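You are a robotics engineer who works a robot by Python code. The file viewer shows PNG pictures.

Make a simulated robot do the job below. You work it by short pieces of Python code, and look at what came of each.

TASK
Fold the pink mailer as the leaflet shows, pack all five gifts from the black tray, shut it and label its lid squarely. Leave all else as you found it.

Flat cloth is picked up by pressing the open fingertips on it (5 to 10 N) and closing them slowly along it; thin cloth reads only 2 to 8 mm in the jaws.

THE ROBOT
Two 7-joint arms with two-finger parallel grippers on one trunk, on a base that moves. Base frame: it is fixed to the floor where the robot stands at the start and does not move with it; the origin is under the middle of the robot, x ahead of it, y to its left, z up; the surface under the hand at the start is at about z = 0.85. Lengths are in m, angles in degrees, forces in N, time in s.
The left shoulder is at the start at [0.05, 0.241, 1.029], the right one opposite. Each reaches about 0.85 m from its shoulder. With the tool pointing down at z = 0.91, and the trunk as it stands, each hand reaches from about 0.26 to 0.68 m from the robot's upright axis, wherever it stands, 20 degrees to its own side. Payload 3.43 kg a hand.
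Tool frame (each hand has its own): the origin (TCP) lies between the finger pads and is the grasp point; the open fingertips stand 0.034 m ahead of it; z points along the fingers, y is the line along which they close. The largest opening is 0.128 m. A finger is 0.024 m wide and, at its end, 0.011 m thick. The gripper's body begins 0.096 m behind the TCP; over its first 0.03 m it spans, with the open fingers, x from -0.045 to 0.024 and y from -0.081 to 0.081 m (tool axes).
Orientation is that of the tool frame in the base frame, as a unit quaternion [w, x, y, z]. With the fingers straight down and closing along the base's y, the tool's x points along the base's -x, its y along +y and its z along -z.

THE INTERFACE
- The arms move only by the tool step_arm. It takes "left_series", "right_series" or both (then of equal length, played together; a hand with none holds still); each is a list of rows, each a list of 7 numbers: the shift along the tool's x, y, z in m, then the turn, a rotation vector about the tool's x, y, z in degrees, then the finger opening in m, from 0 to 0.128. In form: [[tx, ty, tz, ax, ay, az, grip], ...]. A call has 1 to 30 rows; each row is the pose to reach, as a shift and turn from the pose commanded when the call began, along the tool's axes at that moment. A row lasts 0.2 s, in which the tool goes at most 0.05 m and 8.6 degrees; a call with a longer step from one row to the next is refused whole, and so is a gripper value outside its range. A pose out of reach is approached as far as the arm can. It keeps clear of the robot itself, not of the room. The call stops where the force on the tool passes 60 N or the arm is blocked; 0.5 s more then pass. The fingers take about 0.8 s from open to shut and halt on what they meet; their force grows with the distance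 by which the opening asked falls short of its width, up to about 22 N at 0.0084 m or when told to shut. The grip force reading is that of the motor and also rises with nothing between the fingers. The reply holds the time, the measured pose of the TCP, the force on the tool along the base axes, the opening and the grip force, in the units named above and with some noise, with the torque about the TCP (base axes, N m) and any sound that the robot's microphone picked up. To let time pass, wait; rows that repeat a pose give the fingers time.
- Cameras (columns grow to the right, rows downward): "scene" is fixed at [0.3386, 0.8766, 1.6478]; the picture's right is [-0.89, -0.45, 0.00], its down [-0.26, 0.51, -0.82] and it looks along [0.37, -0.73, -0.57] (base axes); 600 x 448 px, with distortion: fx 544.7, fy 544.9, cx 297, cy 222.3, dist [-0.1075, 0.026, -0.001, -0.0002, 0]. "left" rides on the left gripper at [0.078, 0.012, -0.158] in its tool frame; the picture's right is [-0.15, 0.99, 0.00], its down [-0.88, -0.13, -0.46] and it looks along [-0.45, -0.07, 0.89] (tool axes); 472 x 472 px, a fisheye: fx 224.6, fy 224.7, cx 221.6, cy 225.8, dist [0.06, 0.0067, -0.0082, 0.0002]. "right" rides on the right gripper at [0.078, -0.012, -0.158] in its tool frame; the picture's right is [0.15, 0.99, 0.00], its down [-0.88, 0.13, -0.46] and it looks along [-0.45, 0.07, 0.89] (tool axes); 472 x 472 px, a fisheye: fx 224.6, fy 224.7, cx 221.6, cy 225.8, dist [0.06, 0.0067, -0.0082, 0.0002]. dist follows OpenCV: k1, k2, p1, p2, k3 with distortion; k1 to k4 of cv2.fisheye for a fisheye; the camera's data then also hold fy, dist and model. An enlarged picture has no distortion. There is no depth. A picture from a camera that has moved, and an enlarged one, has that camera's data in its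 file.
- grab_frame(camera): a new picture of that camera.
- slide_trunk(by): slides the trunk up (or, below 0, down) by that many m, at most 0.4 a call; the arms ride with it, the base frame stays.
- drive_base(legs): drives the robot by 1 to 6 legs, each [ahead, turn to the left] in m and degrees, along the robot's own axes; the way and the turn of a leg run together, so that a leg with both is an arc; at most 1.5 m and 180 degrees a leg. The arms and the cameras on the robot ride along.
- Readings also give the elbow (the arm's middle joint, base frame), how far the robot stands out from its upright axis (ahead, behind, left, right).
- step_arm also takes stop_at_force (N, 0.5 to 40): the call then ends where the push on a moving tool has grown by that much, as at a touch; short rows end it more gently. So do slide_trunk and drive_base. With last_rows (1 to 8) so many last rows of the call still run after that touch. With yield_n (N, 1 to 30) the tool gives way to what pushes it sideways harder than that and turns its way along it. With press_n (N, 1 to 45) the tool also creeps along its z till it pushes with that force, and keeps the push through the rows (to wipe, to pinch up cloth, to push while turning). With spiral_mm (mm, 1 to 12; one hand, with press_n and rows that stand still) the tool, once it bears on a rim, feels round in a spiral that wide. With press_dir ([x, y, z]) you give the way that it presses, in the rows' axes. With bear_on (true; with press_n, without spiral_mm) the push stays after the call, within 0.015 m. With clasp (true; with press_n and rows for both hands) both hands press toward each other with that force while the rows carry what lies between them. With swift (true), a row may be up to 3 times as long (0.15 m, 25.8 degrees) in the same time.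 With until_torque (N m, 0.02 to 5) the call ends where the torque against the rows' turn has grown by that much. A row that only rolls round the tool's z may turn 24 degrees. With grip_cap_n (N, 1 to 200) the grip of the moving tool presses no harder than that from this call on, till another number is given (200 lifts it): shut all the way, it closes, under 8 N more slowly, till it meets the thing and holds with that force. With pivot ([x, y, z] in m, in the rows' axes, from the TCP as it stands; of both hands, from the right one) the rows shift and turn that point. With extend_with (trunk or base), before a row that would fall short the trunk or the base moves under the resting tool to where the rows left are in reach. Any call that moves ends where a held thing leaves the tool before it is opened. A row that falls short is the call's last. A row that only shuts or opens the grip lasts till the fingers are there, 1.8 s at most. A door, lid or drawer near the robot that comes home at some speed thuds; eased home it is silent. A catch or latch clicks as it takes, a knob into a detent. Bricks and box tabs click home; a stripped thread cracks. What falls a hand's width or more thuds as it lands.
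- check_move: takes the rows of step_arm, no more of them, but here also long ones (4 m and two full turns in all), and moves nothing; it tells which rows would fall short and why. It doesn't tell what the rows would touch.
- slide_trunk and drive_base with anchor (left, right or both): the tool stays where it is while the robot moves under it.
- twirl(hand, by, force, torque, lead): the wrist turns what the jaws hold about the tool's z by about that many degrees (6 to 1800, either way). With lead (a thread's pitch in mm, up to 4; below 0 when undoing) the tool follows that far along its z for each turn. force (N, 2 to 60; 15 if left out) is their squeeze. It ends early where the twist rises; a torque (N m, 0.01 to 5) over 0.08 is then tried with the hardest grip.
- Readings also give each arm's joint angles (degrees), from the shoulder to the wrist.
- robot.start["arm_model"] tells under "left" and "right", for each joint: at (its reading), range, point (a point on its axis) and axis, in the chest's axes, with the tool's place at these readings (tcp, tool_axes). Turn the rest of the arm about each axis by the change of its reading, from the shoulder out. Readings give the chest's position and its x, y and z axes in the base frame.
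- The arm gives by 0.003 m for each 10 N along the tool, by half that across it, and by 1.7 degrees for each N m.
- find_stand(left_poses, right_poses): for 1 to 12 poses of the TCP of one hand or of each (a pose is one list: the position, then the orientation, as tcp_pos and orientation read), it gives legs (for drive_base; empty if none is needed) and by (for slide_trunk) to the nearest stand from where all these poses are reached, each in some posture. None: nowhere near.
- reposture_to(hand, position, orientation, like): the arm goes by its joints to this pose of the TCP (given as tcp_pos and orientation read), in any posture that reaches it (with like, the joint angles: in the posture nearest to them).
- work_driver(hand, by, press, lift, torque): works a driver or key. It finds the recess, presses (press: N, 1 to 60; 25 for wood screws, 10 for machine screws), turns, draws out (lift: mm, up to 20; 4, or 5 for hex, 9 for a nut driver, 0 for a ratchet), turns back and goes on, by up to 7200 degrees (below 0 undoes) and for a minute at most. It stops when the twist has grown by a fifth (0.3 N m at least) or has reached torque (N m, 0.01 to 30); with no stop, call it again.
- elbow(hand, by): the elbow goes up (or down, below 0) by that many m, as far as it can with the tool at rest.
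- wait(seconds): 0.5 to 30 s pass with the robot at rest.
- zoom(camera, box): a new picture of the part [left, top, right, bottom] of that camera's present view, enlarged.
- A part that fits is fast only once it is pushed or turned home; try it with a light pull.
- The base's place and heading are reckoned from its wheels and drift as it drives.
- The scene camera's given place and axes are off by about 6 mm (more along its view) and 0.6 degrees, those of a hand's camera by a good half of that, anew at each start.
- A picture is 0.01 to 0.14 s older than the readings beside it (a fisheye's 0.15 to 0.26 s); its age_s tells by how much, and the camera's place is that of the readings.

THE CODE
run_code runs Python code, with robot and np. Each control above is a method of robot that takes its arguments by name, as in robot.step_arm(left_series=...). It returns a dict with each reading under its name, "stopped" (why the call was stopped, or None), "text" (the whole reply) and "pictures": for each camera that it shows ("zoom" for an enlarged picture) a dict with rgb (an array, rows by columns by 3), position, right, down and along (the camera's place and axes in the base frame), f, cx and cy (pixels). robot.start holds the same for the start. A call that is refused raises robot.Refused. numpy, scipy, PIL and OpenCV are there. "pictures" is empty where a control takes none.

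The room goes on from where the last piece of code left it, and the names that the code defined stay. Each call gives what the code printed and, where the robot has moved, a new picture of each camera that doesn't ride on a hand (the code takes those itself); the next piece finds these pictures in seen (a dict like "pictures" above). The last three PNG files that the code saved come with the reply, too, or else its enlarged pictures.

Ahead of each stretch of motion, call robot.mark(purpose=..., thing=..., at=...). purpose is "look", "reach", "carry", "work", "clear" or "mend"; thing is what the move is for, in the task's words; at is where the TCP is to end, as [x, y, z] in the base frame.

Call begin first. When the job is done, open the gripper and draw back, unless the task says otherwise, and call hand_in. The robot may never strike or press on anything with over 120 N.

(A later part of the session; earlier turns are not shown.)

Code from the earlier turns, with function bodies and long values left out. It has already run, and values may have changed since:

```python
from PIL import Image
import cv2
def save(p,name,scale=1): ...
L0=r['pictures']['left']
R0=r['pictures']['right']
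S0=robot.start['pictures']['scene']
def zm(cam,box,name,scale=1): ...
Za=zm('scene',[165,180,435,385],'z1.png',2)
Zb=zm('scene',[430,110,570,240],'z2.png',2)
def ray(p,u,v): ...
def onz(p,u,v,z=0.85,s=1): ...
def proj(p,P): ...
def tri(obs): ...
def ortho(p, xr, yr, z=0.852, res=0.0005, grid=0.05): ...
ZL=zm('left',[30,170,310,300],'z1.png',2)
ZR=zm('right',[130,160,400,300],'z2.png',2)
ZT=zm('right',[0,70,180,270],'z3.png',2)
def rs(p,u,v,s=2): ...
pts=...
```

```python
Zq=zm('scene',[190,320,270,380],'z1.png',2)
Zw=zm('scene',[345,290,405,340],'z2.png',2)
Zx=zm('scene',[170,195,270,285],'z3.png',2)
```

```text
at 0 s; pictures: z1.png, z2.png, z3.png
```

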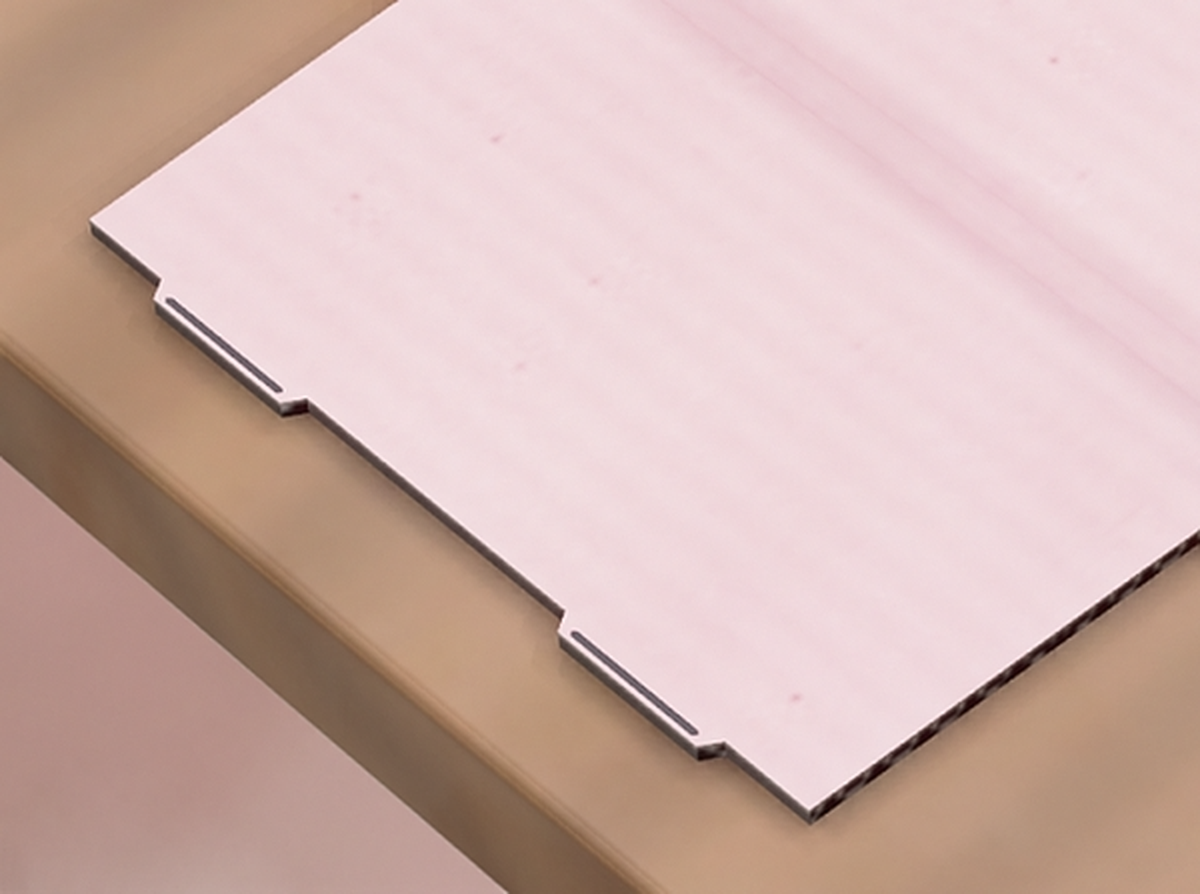

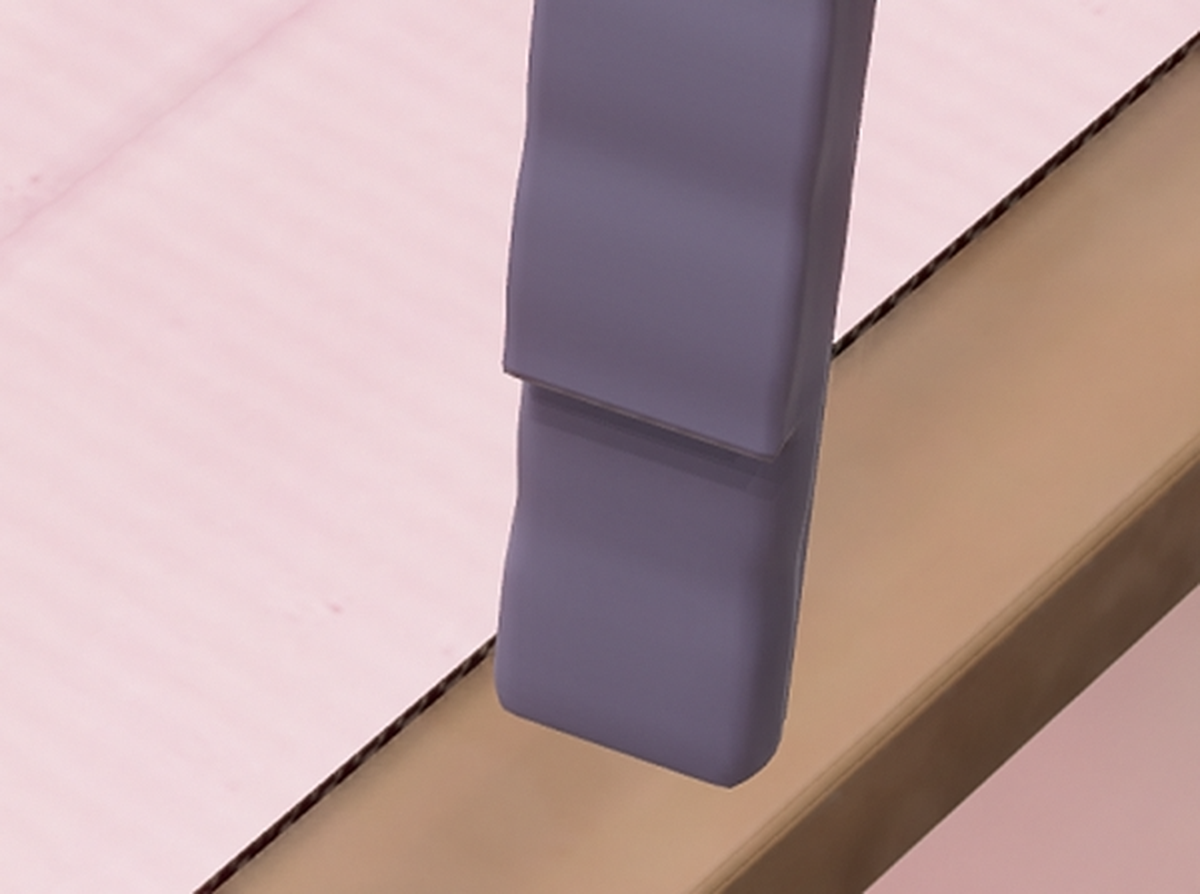

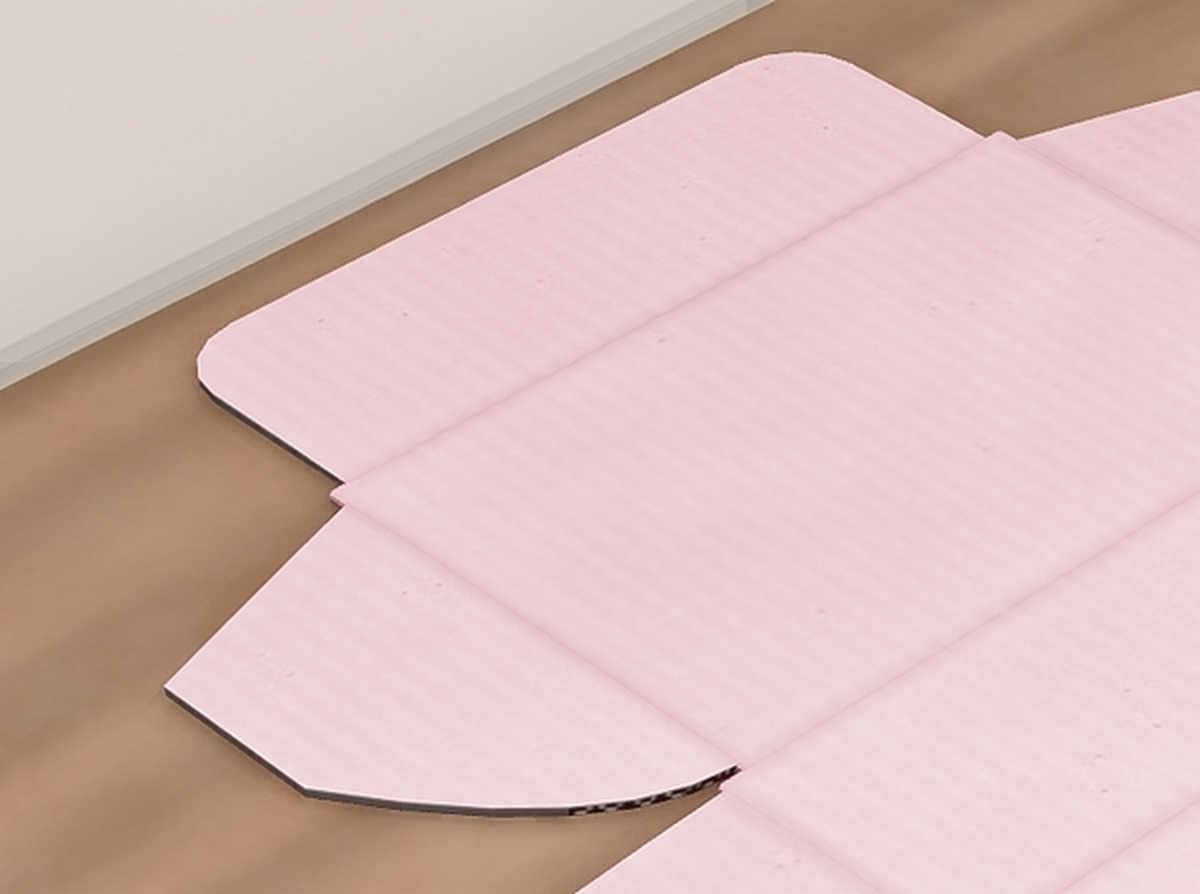

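```python
from scipy.spatial.transform import Rotation as Rot
class Frame:
    def __init__(s,x,y,z,yaw):
        s.o=np.array([x,y,z],float);s.yaw=yaw;s.R=Rot.from_euler('z',yaw,degrees=True).as_matrix()
    def w(s,P): return np.array(P,float)@s.R.T+s.o
    def l(s,P): return (np.array(P,float)-s.o)@s.R
c=(np.array([0.6662,0.1706])+np.array([0.7509,-0.1102]))/2
B0=Frame(c[0],c[1],0.85,-16.55)
print(c)
def orthoF(p,F,xr,yr,z=0.002,res=0.0005,grid=0.05):
    xs=np.arange(xr[1],xr[0],-res);ys=np.arange(yr[1],yr[0],-res)
    X,Y=np.meshgrid(xs,ys,indexing='ij')
    uv=proj(p,F.w(np.stack([X.ravel(),Y.ravel(),np.full(X.size,z)],1))).reshape(X.shape+(2,)).astype(np.float32)
    im=cv2.remap(np.ascontiguousarray(p['rgb']),uv[...,0],uv[...,1],cv2.INTER_CUBIC)
    if grid:
        for x in np.arange(np.ceil(xr[0]/grid)*grid,xr[1],grid):
            v=int(round((xr[1]-x)/res));cv2.putText(im,'%.2f'%x,(2,v+4),0,0.4,(0,0,255))
            for y in np.arange(np.ceil(yr[0]/grid)*grid,yr[1],grid):
                u=int(round((yr[1]-y)/res));cv2.drawMarker(im,(u,v),(0,0,255),cv2.MARKER_CROSS,5,1)
        for y in np.arange(np.ceil(yr[0]/grid)*grid,yr[1],grid):
            u=int(round((yr[1]-y)/res));cv2.putText(im,'%.2f'%y,(u-14,12),0,0.4,(0,0,255))
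    return im
Image.fromarray(orthoF(Za,B0,(-0.25,0.45),(-0.35,0.38),res=0.0006)).save('o1.png')
Image.fromarray(orthoF(S0,B0,(-0.4,0.5),(-1.3,0.7),res=0.0014,grid=0.1)).save('o2.png')
Image.fromarray(orthoF(R0,B0,(-0.35,0.3),(-0.95,0.2),z=0.015,res=0.001,grid=0.05)).save('o3.png')
print('robot in box frame',B0.l([0,0,0]))
for uv in [(490,112),(640,146)]: print(onz(R0,uv[0],uv[1],0.08,2))
for uv in [(235,165),(370,128)]: print(onz(L0,uv[0],uv[1],0.08,2))
```

```text
[0.7086 0.0302]
robot in box frame [-0.6706 -0.2308 -0.85  ]
[ 0.1124 -0.1003  0.08  ]
[0.1062 0.2699 0.08  ]
[ 0.1446 -0.2529  0.08  ]
[0.1398 0.095  0.08  ]
at 0 s; pictures: o1.png, o2.png, o3.png
```

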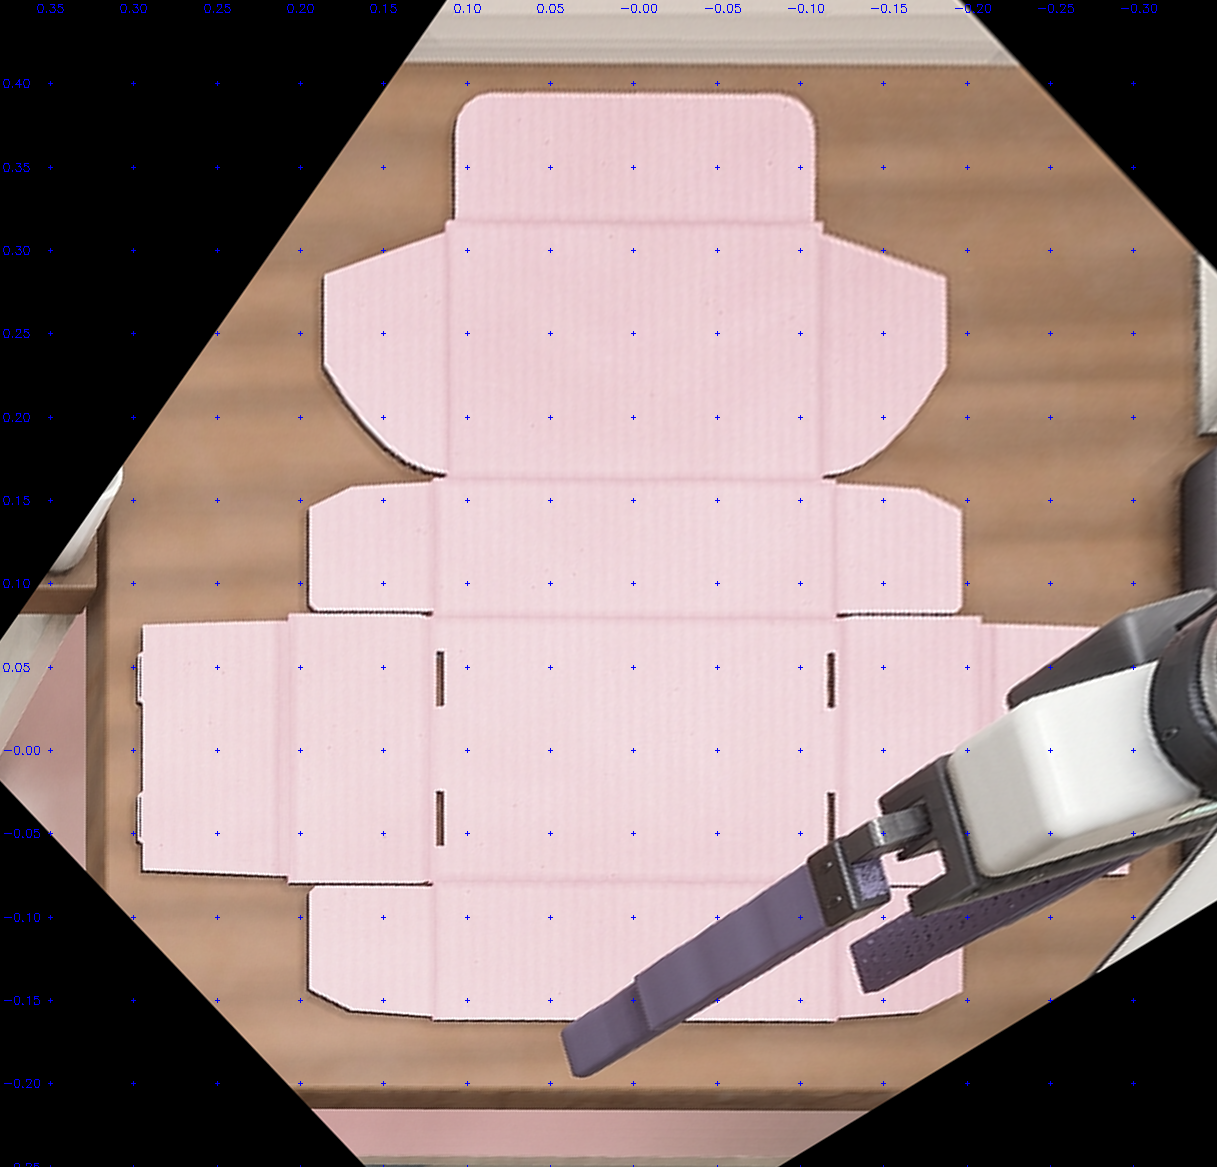

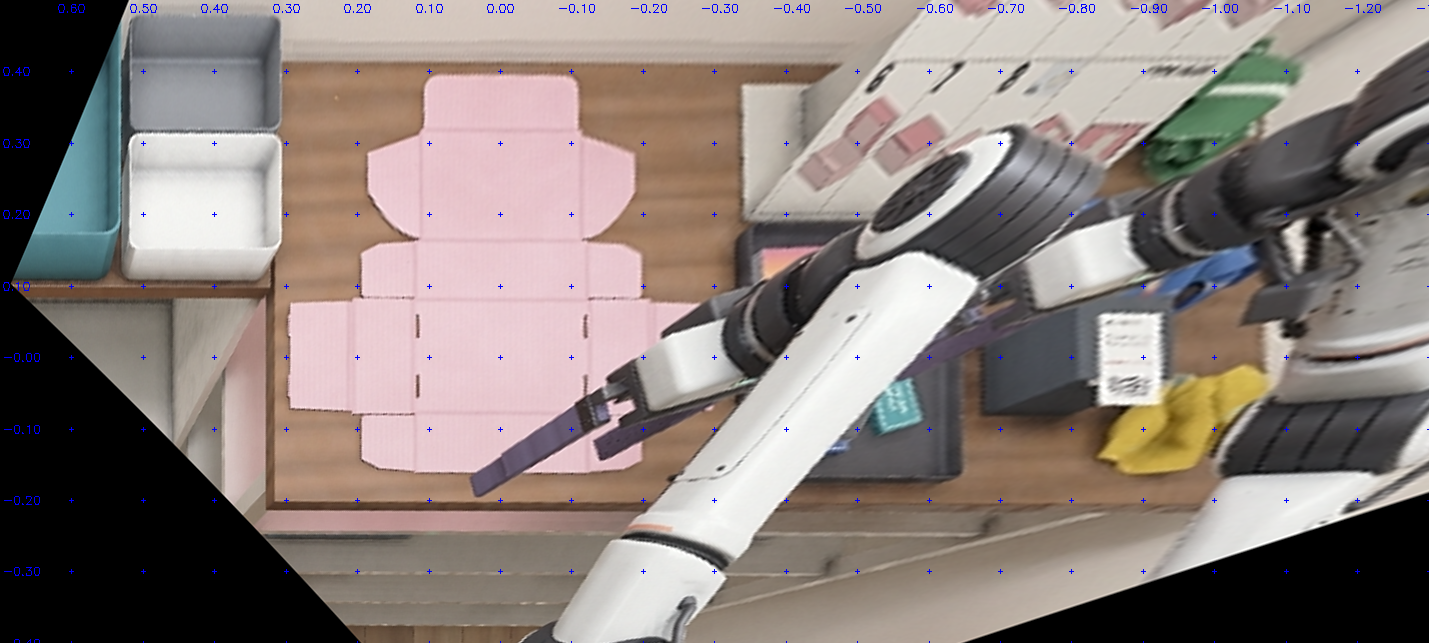

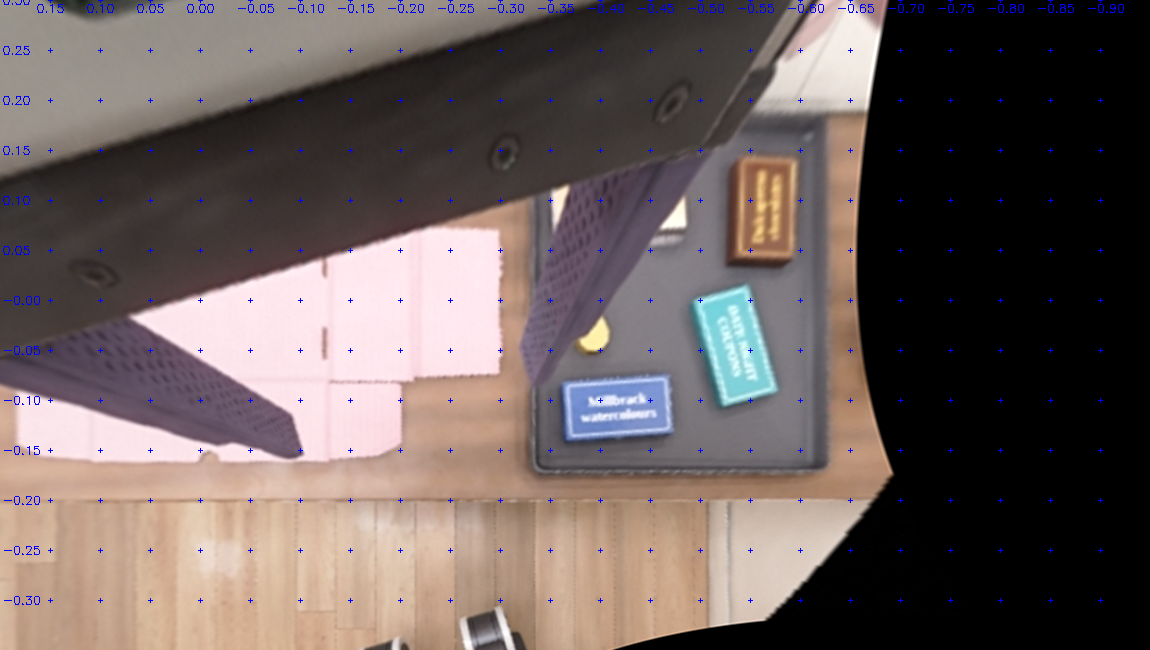

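```python
AM=robot.start['arm_model']
def fk(h,q,full=False):
    m=AM[h];R=np.eye(3);t=np.zeros(3);pts=[];axs=[]
    for i in range(7):
        p=np.array(m['point'][i]);a=np.array(m['axis'][i]);a=a/np.linalg.norm(a)
        pw=R@p+t;aw=R@a;pts.append(pw);axs.append(aw)
        Ri=Rot.from_rotvec(aw*np.radians(q[i]-m['at'][i])).as_matrix()
        R=Ri@R;t=Ri@(t-pw)+pw
    P=R@np.array(m['tcp'])+t;Rt=R@np.array(m['tool_axes']).T
    return (P,Rt,np.array(pts),np.array(axs)) if full else (P,Rt)
def ik(h,P,Rt,q0,it=120):
    rg=np.array(AM[h]['range']);q=np.array(q0,float);mid=rg.mean(1);half=(rg[:,1]-rg[:,0])/2
    for k in range(it):
        p,R,pts,axs=fk(h,q,True)
        e=np.r_[P-p,0.3*Rot.from_matrix(Rt@R.T).as_rotvec()]
        J=np.vstack([np.cross(axs,p-pts).T,0.3*axs.T])
        W=np.ones(7)
        for _ in range(2):
            Jw=J*W;Ji=Jw.T@np.linalg.inv(Jw@Jw.T+1e-4*np.eye(6))
            g=-((q-mid)/half)**5*(0.15 if k<it-25 else 0)
            dq=np.degrees(Ji@e+W*((np.eye(7)-Ji@Jw)@(g*W)))
            W=np.where(((q<=rg[:,0]+1e-6)&(dq<0))|((q>=rg[:,1]-1e-6)&(dq>0)),0,W)
        dq*=min(1,12/max(np.abs(dq).max(),1e-9));q=np.clip(q+dq,rg[:,0],rg[:,1])
        if np.abs(dq).max()<0.02 and np.linalg.norm(e)<2e-4: break
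    p,R,pts,axs=fk(h,q,True)
    return q,np.linalg.norm(P-p),np.degrees(Rot.from_matrix(Rt@R.T).magnitude()),pts
def unit(v): v=np.array(v,float);return v/np.linalg.norm(v)
def ori(z,x):
    z=unit(z);x=np.array(x,float);x=unit(x-z*(x@z));return np.stack([x,np.cross(z,x),z],1)
def RX(a): return Rot.from_euler('x',a,degrees=True).as_matrix()
def RY(a): return Rot.from_euler('y',a,degrees=True).as_matrix()
def RZ(a): return Rot.from_euler('z',a,degrees=True).as_matrix()
DOWN=ori([0,0,-1],[-1,0,0])
def test(h,tip,Rt,stand,q0=None,name=''):
    # tip and Rt in table frame B0; stand=(X,Y,heading,trunk)
    P=np.array(tip,float)-0.034*Rt[:,2]
    Rc=RZ(stand[2]);c=np.array([stand[0],stand[1],1.0284+stand[3]-0.85])
    q,e,a,pts=ik(h,Rc.T@(P-c),Rc.T@Rt,AM[h]['at'] if q0 is None else q0)
    print('%-22s %s err %.3f %.1f q'%(name,h[0],e,a),np.round(q),'elbow',np.round(Rc@pts[3]+c,2),'wrist',np.round(Rc@pts[5]+c,2))
    return q
for st in [(-0.56,-0.02,0,0.1),(-0.56,-0.02,0,0.2)]:
    print(st)
    test('left',[0.0,0.03,0],DOWN,st,name='press start')
    test('left',[-0.06,0.09,0],DOWN,st,name='press end')
    test('right',[-0.23,0.0,-0.02],RY(-30)@DOWN,st,name='front wall')
    test('right',[-0.23,0.0,-0.02],RY(-30)@RZ(90)@DOWN,st,name='front wall +90')
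    test('right',[-0.23,0.0,-0.02],RY(-30)@RZ(-90)@DOWN,st,name='front wall -90')
    test('right',[-0.16,0.05,0.03],RZ(90)@DOWN,st,name='pinch +90')
    test('right',[-0.16,0.05,0.03],RZ(-90)@DOWN,st,name='pinch -90')
    test('left',[0.06,0.14,0.015],ori([0,-0.9,-0.42],[0,0,1]),st,name='under back')
    test('left',[0.06,0.14,0.015],ori([0.3,-0.9,-0.42],[0,0,1]),st,name='under back yaw')
    test('left',[-0.08,0.335,-0.02],RX(-30)@DOWN,st,name='left side')
    test('right',[-0.08,-0.22,0.01],RX(45)@DOWN,st,name='right side')
    test('right',[0.09,-0.56,0.005],DOWN,st,name='choc')
Zg=zm('scene',[355,190,435,335],'z1.png',2)
Zh=zm('scene',[425,60,545,200],'z2.png',2)
```

```text
(-0.56, -0.02, 0, 0.1)
press start            l err 0.000 0.0 q [  93.    9.  -98.   62.  -83.   85. -128.] elbow [-0.2   0.25  0.29] wrist [-0.    0.03  0.27]
press end              l err 0.000 0.0 q [  96.   26.  -99.   87.  -85.   83. -119.] elbow [-0.22  0.34  0.3 ] wrist [-0.06  0.09  0.27]
front wall             r err 0.000 0.0 q [ 106.   -5. -112.  128. -114.   83.  -44.] elbow [-0.21 -0.22  0.35] wrist [-0.36  0.    0.21]
front wall +90         r err 0.000 0.0 q [ 111.   -7. -114.  128. -112.   78. -131.] elbow [-0.22 -0.21  0.38] wrist [-0.36  0.    0.21]
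front wall -90         r err 0.000 0.0 q [ 106.   -5. -112.  128. -114.   83.   46.] elbow [-0.21 -0.22  0.35] wrist [-0.36  0.    0.21]
pinch +90              r err 0.034 13.2 q [  96.    7.  -93.   92.  -86.   87. -172.] elbow [-0.2  -0.28  0.31] wrist [-0.15  0.02  0.3 ]
pinch -90              r err 0.000 0.0 q [102.   1. -99.  87. -78.  82.  -5.] elbow [-0.21 -0.24  0.34] wrist [-0.16  0.05  0.3 ]
under back             l err 0.000 0.0 q [  74.   19.  -72.    8.  -41.   95. -107.] elbow [-0.22  0.3   0.2 ] wrist [0.06 0.38 0.13]
under back yaw         l err 0.000 0.0 q [ 60.  46. -67.  64. -42.  56. -84.] elbow [-0.31  0.43  0.17] wrist [-0.02  0.37  0.12]
left side              l err 0.000 0.0 q [  57.   65.  -54.   77.  -75.   88. -172.] elbow [-0.38  0.49  0.21] wrist [-0.08  0.47  0.21]
right side             r err 0.000 0.0 q [  48.   56.  -44.   89.  -71.   80. -158.] elbow [-0.36 -0.51  0.16] wrist [-0.08 -0.41  0.2 ]
choc                   r err 0.055 13.2 q [  89.   47.  -90.   46.  -97.   82. -172.] elbow [-0.28 -0.48  0.28] wrist [ 0.01 -0.5   0.27]
(-0.56, -0.02, 0, 0.2)
press start            l err 0.000 0.0 q [  82.    8.  -98.   57.  -92.   78. -130.] elbow [-0.2   0.24  0.33] wrist [-0.    0.03  0.27]
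press end              l err 0.000 0.0 q [  83.   25. -100.   84.  -95.   77. -120.] elbow [-0.22  0.33  0.34] wrist [-0.06  0.09  0.27]
front wall             r err 0.000 0.0 q [  85.   -5. -121.  120. -134.   87.  -45.] elbow [-0.2  -0.22  0.34] wrist [-0.36  0.    0.21]
front wall +90         r err 0.000 0.0 q [  91.   -8. -125.  120. -130.   82. -130.] elbow [-0.21 -0.2   0.37] wrist [-0.36  0.    0.21]
front wall -90         r err 0.000 0.0 q [  85.   -4. -121.  120. -134.   87.   45.] elbow [-0.2  -0.22  0.34] wrist [-0.36  0.    0.21]
pinch +90              r err 0.030 10.7 q [  97.    2. -112.   91.  -88.   69. -172.] elbow [-0.2  -0.25  0.41] wrist [-0.16  0.03  0.3 ]
pinch -90              r err 0.000 0.0 q [  88.    0. -102.   86.  -92.   78.   -4.] elbow [-0.2  -0.24  0.36] wrist [-0.16  0.05  0.3 ]
under back             l err 0.025 1.7 q [  66.   17.  -74.    6.  -39.   90. -115.] elbow [-0.23  0.3   0.26] wrist [0.03 0.38 0.14]
under back yaw         l err 0.000 0.0 q [ 52.  37. -63.  48. -41.  60. -98.] elbow [-0.3   0.39  0.23] wrist [-0.02  0.37  0.12]
left side              l err 0.011 4.5 q [  33.   55.  -31.   76.  -92.   86. -172.] elbow [-0.39  0.47  0.23] wrist [-0.09  0.46  0.22]
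right side             r err 0.000 0.0 q [  36.   49.  -40.   81.  -78.   77. -168.] elbow [-0.37 -0.49  0.22] wrist [-0.08 -0.41  0.2 ]
choc                   r err 0.055 13.7 q [  85.   45. -103.   43.  -89.   68. -172.] elbow [-0.28 -0.47  0.35] wrist [ 0.01 -0.5   0.28]
at 0 s; pictures: z1.png, z2.png
```

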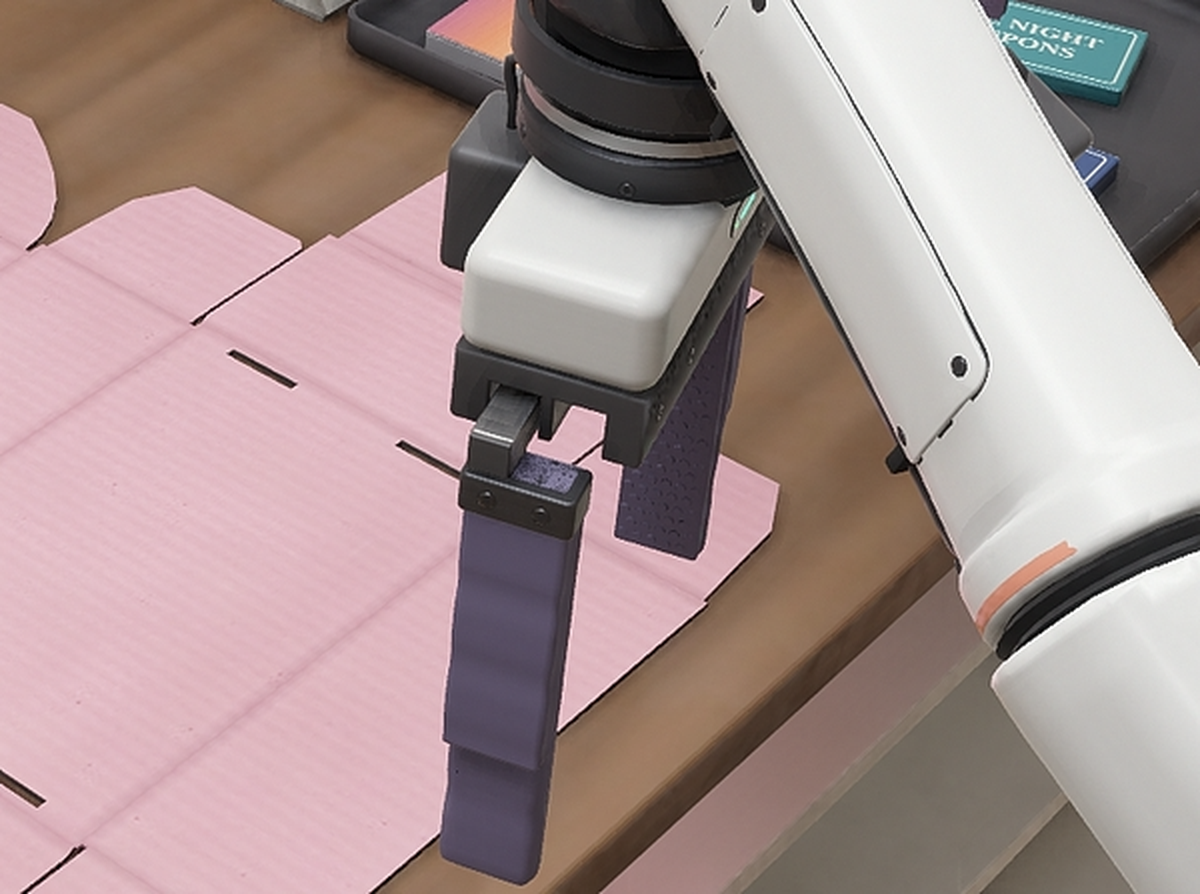

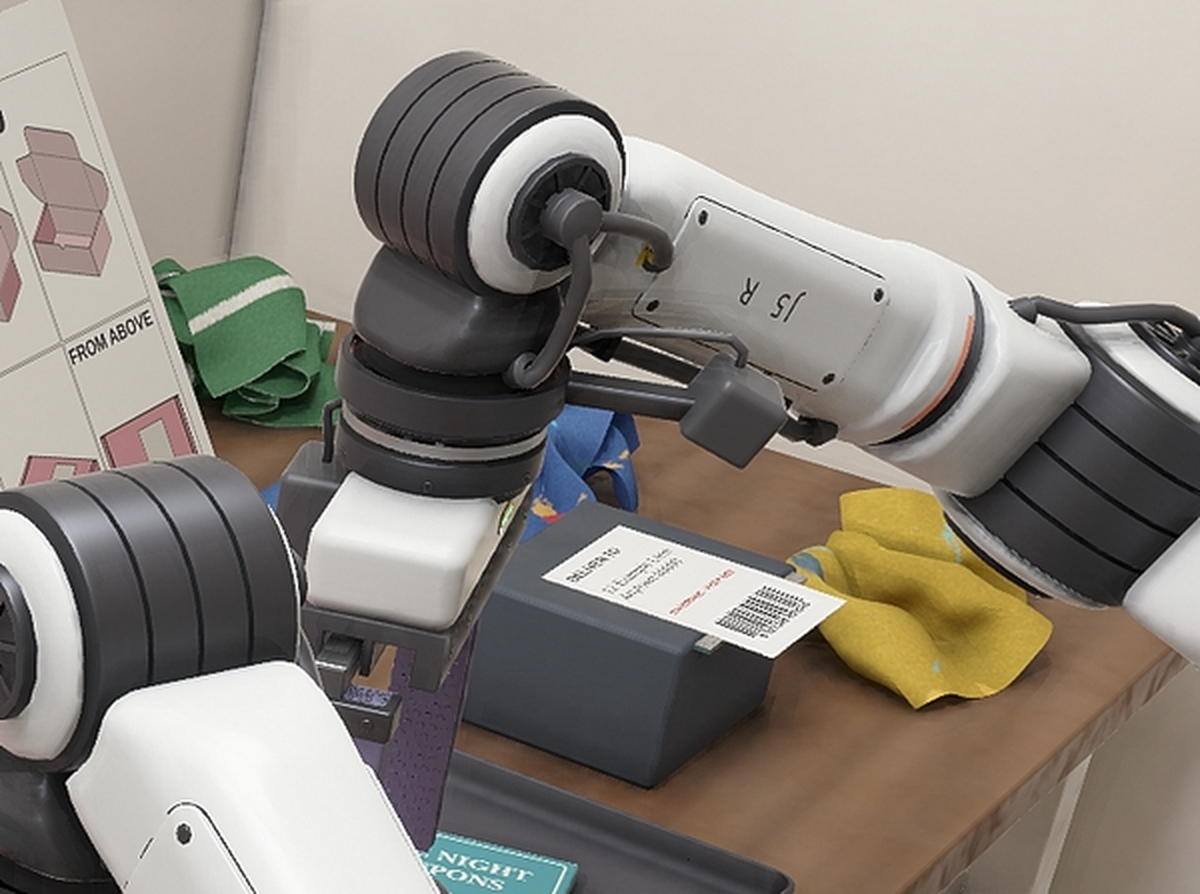

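```python
print('label BL',tri([rs(Zb,435,281),rs(ZT,87,669)]),B0.l(tri([rs(Zb,435,281),rs(ZT,87,669)])[0]))
print('label FL',tri([rs(Zb,683,367),rs(ZT,8,455)]),B0.l(tri([rs(Zb,683,367),rs(ZT,8,455)])[0]))
g=B0.w([-0.56,-0.045,0]);print(g)
a=np.degrees(np.arctan2(g[1]-0.0015,g[0]-0.0015));d=np.hypot(g[1]-0.0015,g[0]-0.0015);print(a,d)
robot.mark(purpose='reach',thing='pink mailer',at=B0.w([0.03,0.05,0.2]).tolist())
r=robot.slide_trunk(by=0.09);print(r['text'])
r=robot.drive_base(legs=[[0,a-0.1],[d,0],[0,-16.55-a]]);print(r['text'])
ST=r
```

```text
label BL (array([ 0.5133, -0.6491,  0.9215]), [np.float64(0.0041951880024050005), np.float64(0.004195188002405074)]) [ 0.0064 -0.7067  0.0715]
label FL (array([ 0.4023, -0.6582,  0.8977]), [np.float64(8.720912134354045e-05), np.float64(8.720912134350877e-05)]) [-0.0974 -0.7471  0.0477]
[0.1589 0.1466 0.85  ]
42.66217231256125 0.21408717696422846
clock: 1.6
left_tcp_pos: [0.5071, 0.215, 1.1552]
left_orientation: [0.0, -0.001, 1.0, 0.0]
left_force: [-0.6, -0.5, -0.3]
left_torque: [0.01, 0.03, -0.02]
left_width: 0.1279
left_finger_force: 0.1
left_joint angles: [119.6, 29.7, -87.9, 66.4, -71.8, 115.2, -138.7]
left_elbow: [0.2926, 0.3784, 1.2565]
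right_tcp_pos: [0.5047, -0.151, 1.1356]
right_orientation: [0.0, 0.0, 1.0, 0.0]
right_force: [0.0, 0.3, 1.3]
right_torque: [0.03, 0.02, 0.03]
right_width: 0.1279
right_finger_force: 0.1
right_joint angles: [113.6, 23.3, -80.1, 68.3, -75.6, 115.2, -129.8]
right_elbow: [0.3174, -0.3444, 1.2375]
trunk travel left (down, up): [-0.29, 0.111]
robot x, y, heading: [0.0015, 0.0015, 0.1]
stands out: [0.555, 0.28, 0.441, 0.414]
chest position: [0.0001, 0.0003, 1.1183]
chest axes: [[1.0, 0.0, -0.0002], [0.0, 1.0, 0.0], [0.0002, 0.0, 1.0]]
clock: 7.9
left_tcp_pos: [0.7095, 0.2095, 1.1554]
left_orientation: [0.0, 0.139, 0.99, 0.0]
left_force: [0.3, 0.1, 0.2]
left_torque: [-0.03, 0.0, 0.04]
left_width: 0.1279
left_finger_force: 0.0
left_joint angles: [119.7, 29.6, -87.8, 66.2, -71.9, 115.3, -138.7]
left_elbow: [0.5464, 0.4235, 1.2586]
right_tcp_pos: [0.6036, -0.1402, 1.1361]
right_orientation: [0.0, 0.14, 0.99, 0.0]
right_force: [-0.9, 0.3, -0.8]
right_torque: [0.0, 0.01, 0.01]
right_width: 0.1279
right_finger_force: 0.1
right_joint angles: [113.6, 23.2, -80.0, 68.3, -75.5, 115.3, -129.7]
right_elbow: [0.3706, -0.2755, 1.2424]
trunk travel left (down, up): [-0.29, 0.111]
robot x, y, heading: [0.1638, 0.1413, -16.2]
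stands out: [0.555, 0.28, 0.44, 0.413]
chest position: [0.1612, 0.1449, 1.1186]
chest axes: [[0.9607, -0.2775, 0.0], [0.2775, 0.9607, -0.0002], [0.0, 0.0002, 1.0]]
at 8 s; pictures: scene
```

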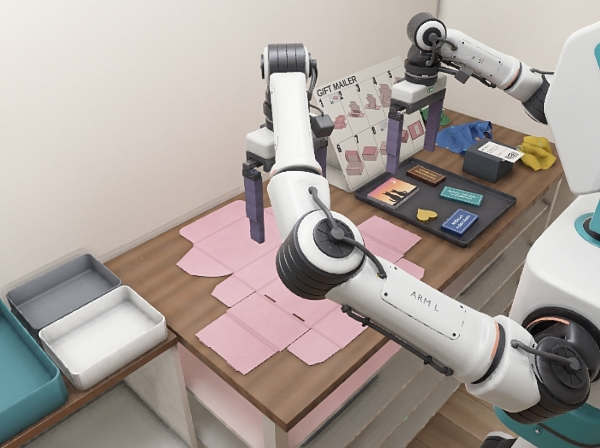

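```python
Ztray=zm('scene',[350,150,525,255],'z1.png',2)
Zleaf=zm('scene',[365,105,435,170],'z2.png',1.5)
Zlab=zm('scene',[455,125,535,190],'z3.png',2)
```

```text
at 8 s; pictures: z1.png, z2.png, z3.png
```

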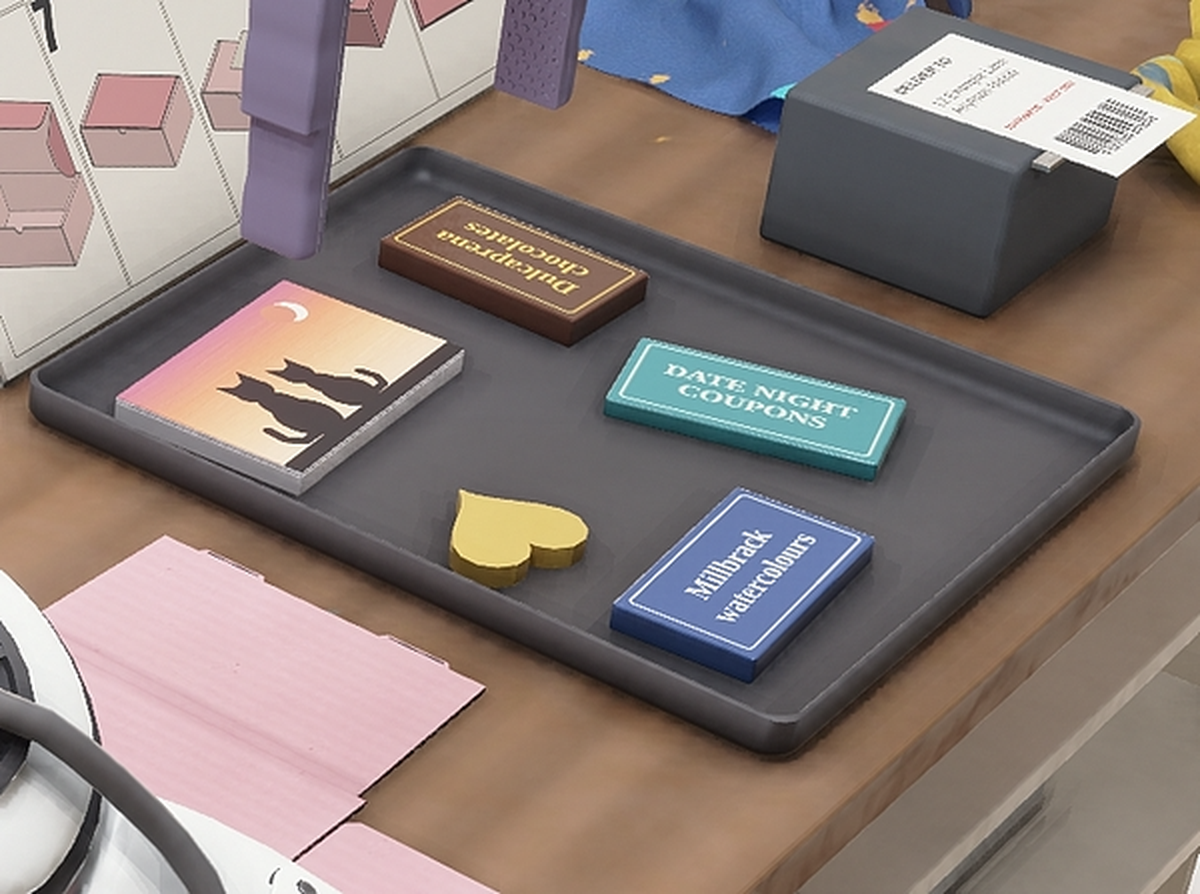

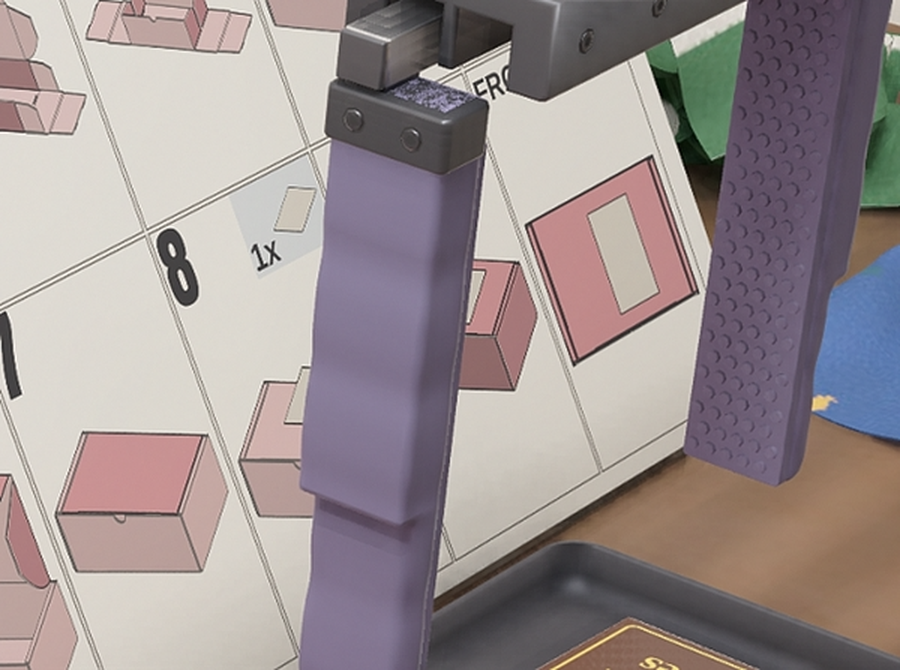

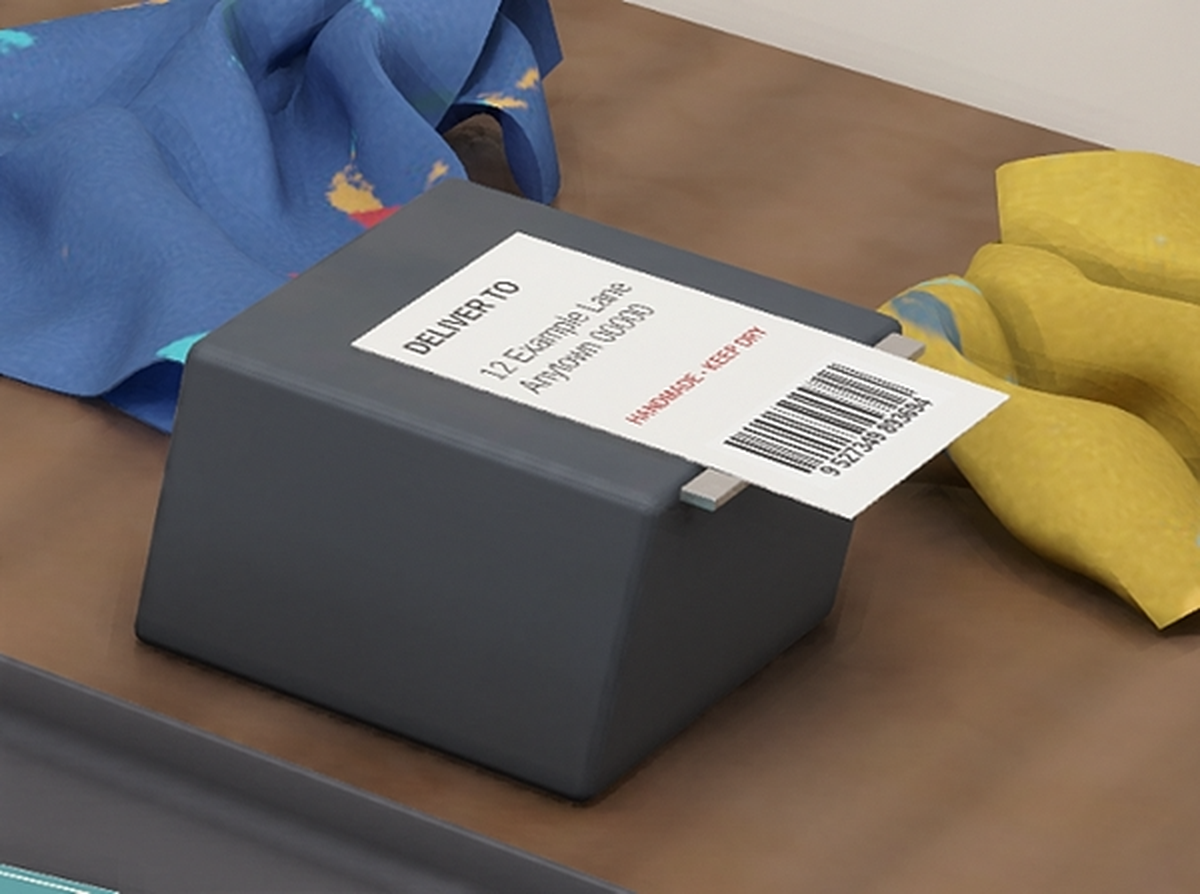

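```python
def grab(c): return robot.grab_frame(camera=c)['pictures'][c]
L1=grab('left');R1=grab('right');S1=grab('scene')
save(L1,'l.png',2);save(R1,'r.png',2)
a=orthoF(L1,B0,(-0.3,0.2),(-0.35,0.4),res=0.001);b=orthoF(R1,B0,(-0.3,0.2),(-0.35,0.4),res=0.001)
Image.fromarray(np.vstack([a,b])).save('o1.png')
```

```text
at 8 s; pictures: l.png, r.png, o1.png
```

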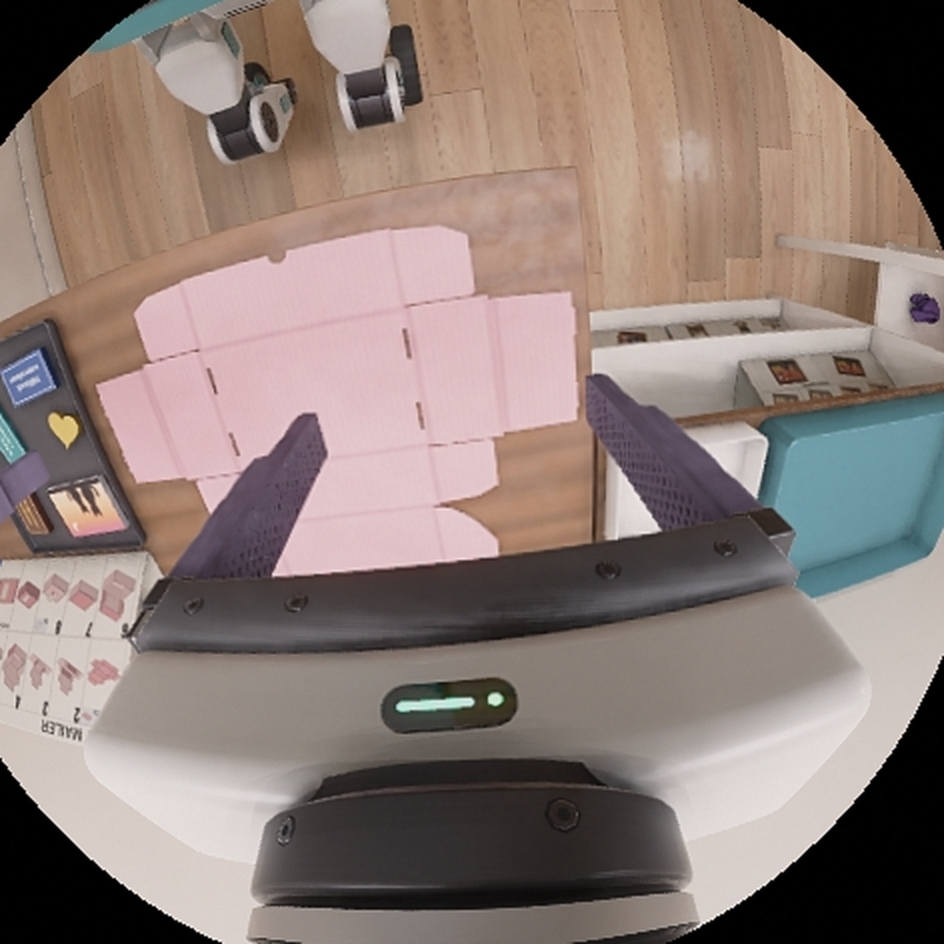

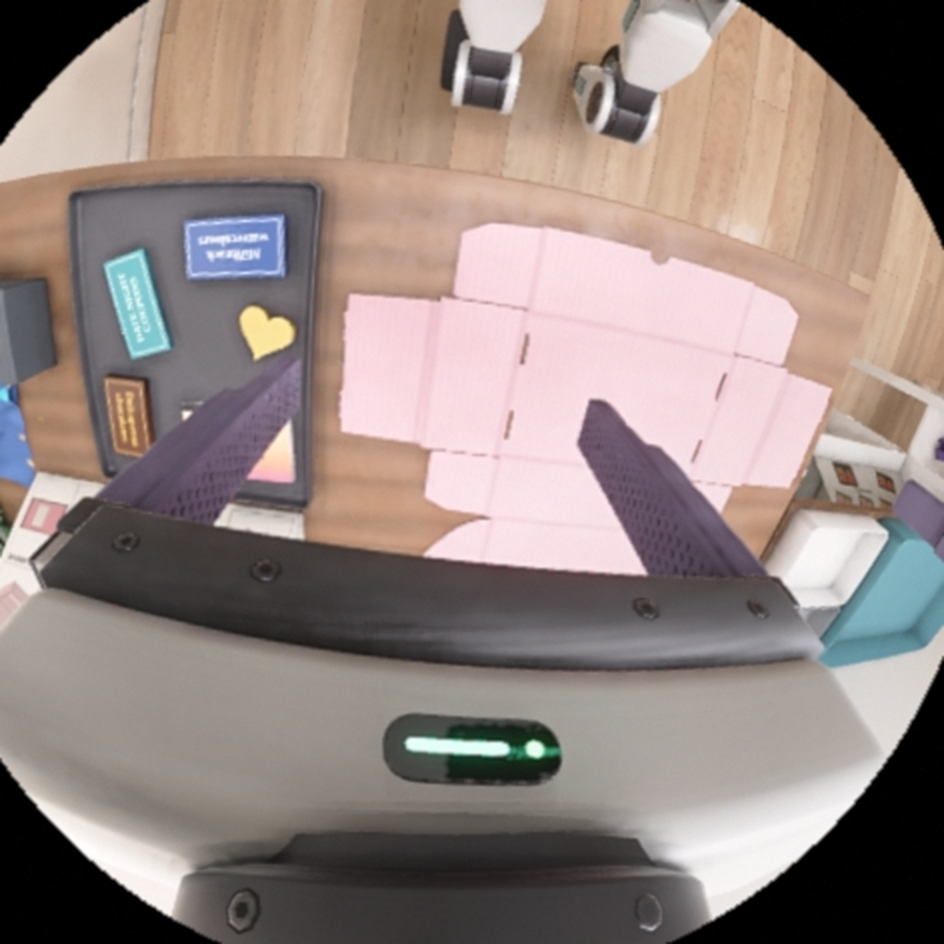

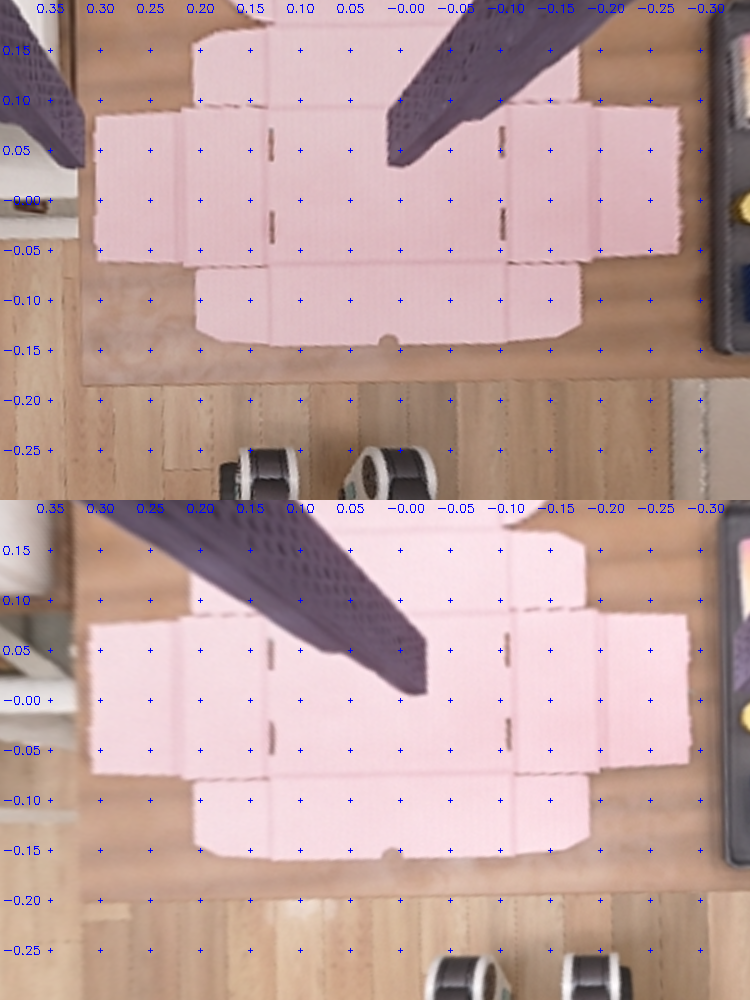

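```python
def zoom(cam,box): return robot.zoom(camera=cam,box=[int(b) for b in box])['pictures']['zoom']
def q2R(q): return Rot.from_quat([q[1],q[2],q[3],q[0]]).as_matrix()
def pose(r,h): return np.array(r[h+'_tcp_pos']),q2R(r[h+'_orientation'])
FT={}
FT['l-']=zoom('left',[135,195,185,245]);FT['l+']=zoom('left',[275,175,325,225])
FT['r-']=zoom('right',[120,170,170,220]);FT['r+']=zoom('right',[272,188,322,238])
def tipc(P,R,w=0.128): return [P+R@np.array([x,y*w/2,0.034]) for y in(-1,1) for x in (0.012,-0.012)]
ims=[]
for k,p in FT.items():
    h='left' if k[0]=='l' else 'right';P,R=pose(ST,h);im=p['rgb'].copy()
    for uv in proj(p,tipc(P,R)): cv2.drawMarker(im,tuple(int(round(x)) for x in uv),(0,255,0),cv2.MARKER_CROSS,9,1)
    ims.append(im)
Image.fromarray(np.vstack([np.hstack(ims[:2]),np.hstack(ims[2:])])).save('o1.png')
FS={};ims=[]
for h in('left','right'):
    P,R=pose(ST,h)
    for s in(-1,1):
        uv=proj(S1,P+R@[0,s*0.064,0.03])[0]
        p=zoom('scene',[uv[0]-24,uv[1]-18,uv[0]+24,uv[1]+18]);FS[h,s]=p;im=p['rgb'].copy()
        for uv in proj(p,tipc(P,R)): cv2.drawMarker(im,tuple(int(round(x)) for x in uv),(0,255,0),cv2.MARKER_CROSS,9,1)
        ims.append(im);print(im.shape)
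Image.fromarray(np.vstack([np.hstack(ims[:2]),np.hstack(ims[2:])])).save('o2.png')
ZL1=zoom('left',[40,100,300,290]);ZR1=zoom('right',[160,100,425,285])
print(L1['position'],ZL1['position'],FT['l-']['position'],pose(ST,'left')[0])
```

```text
(447, 600, 3)
(447, 600, 3)
(447, 600, 3)
(447, 600, 3)
[0.6366 0.2414 1.3126] [0.6366 0.2414 1.3126] [0.6366 0.2414 1.3126] [0.7095 0.2095 1.1554]
at 8 s; pictures: o1.png, o2.png
```

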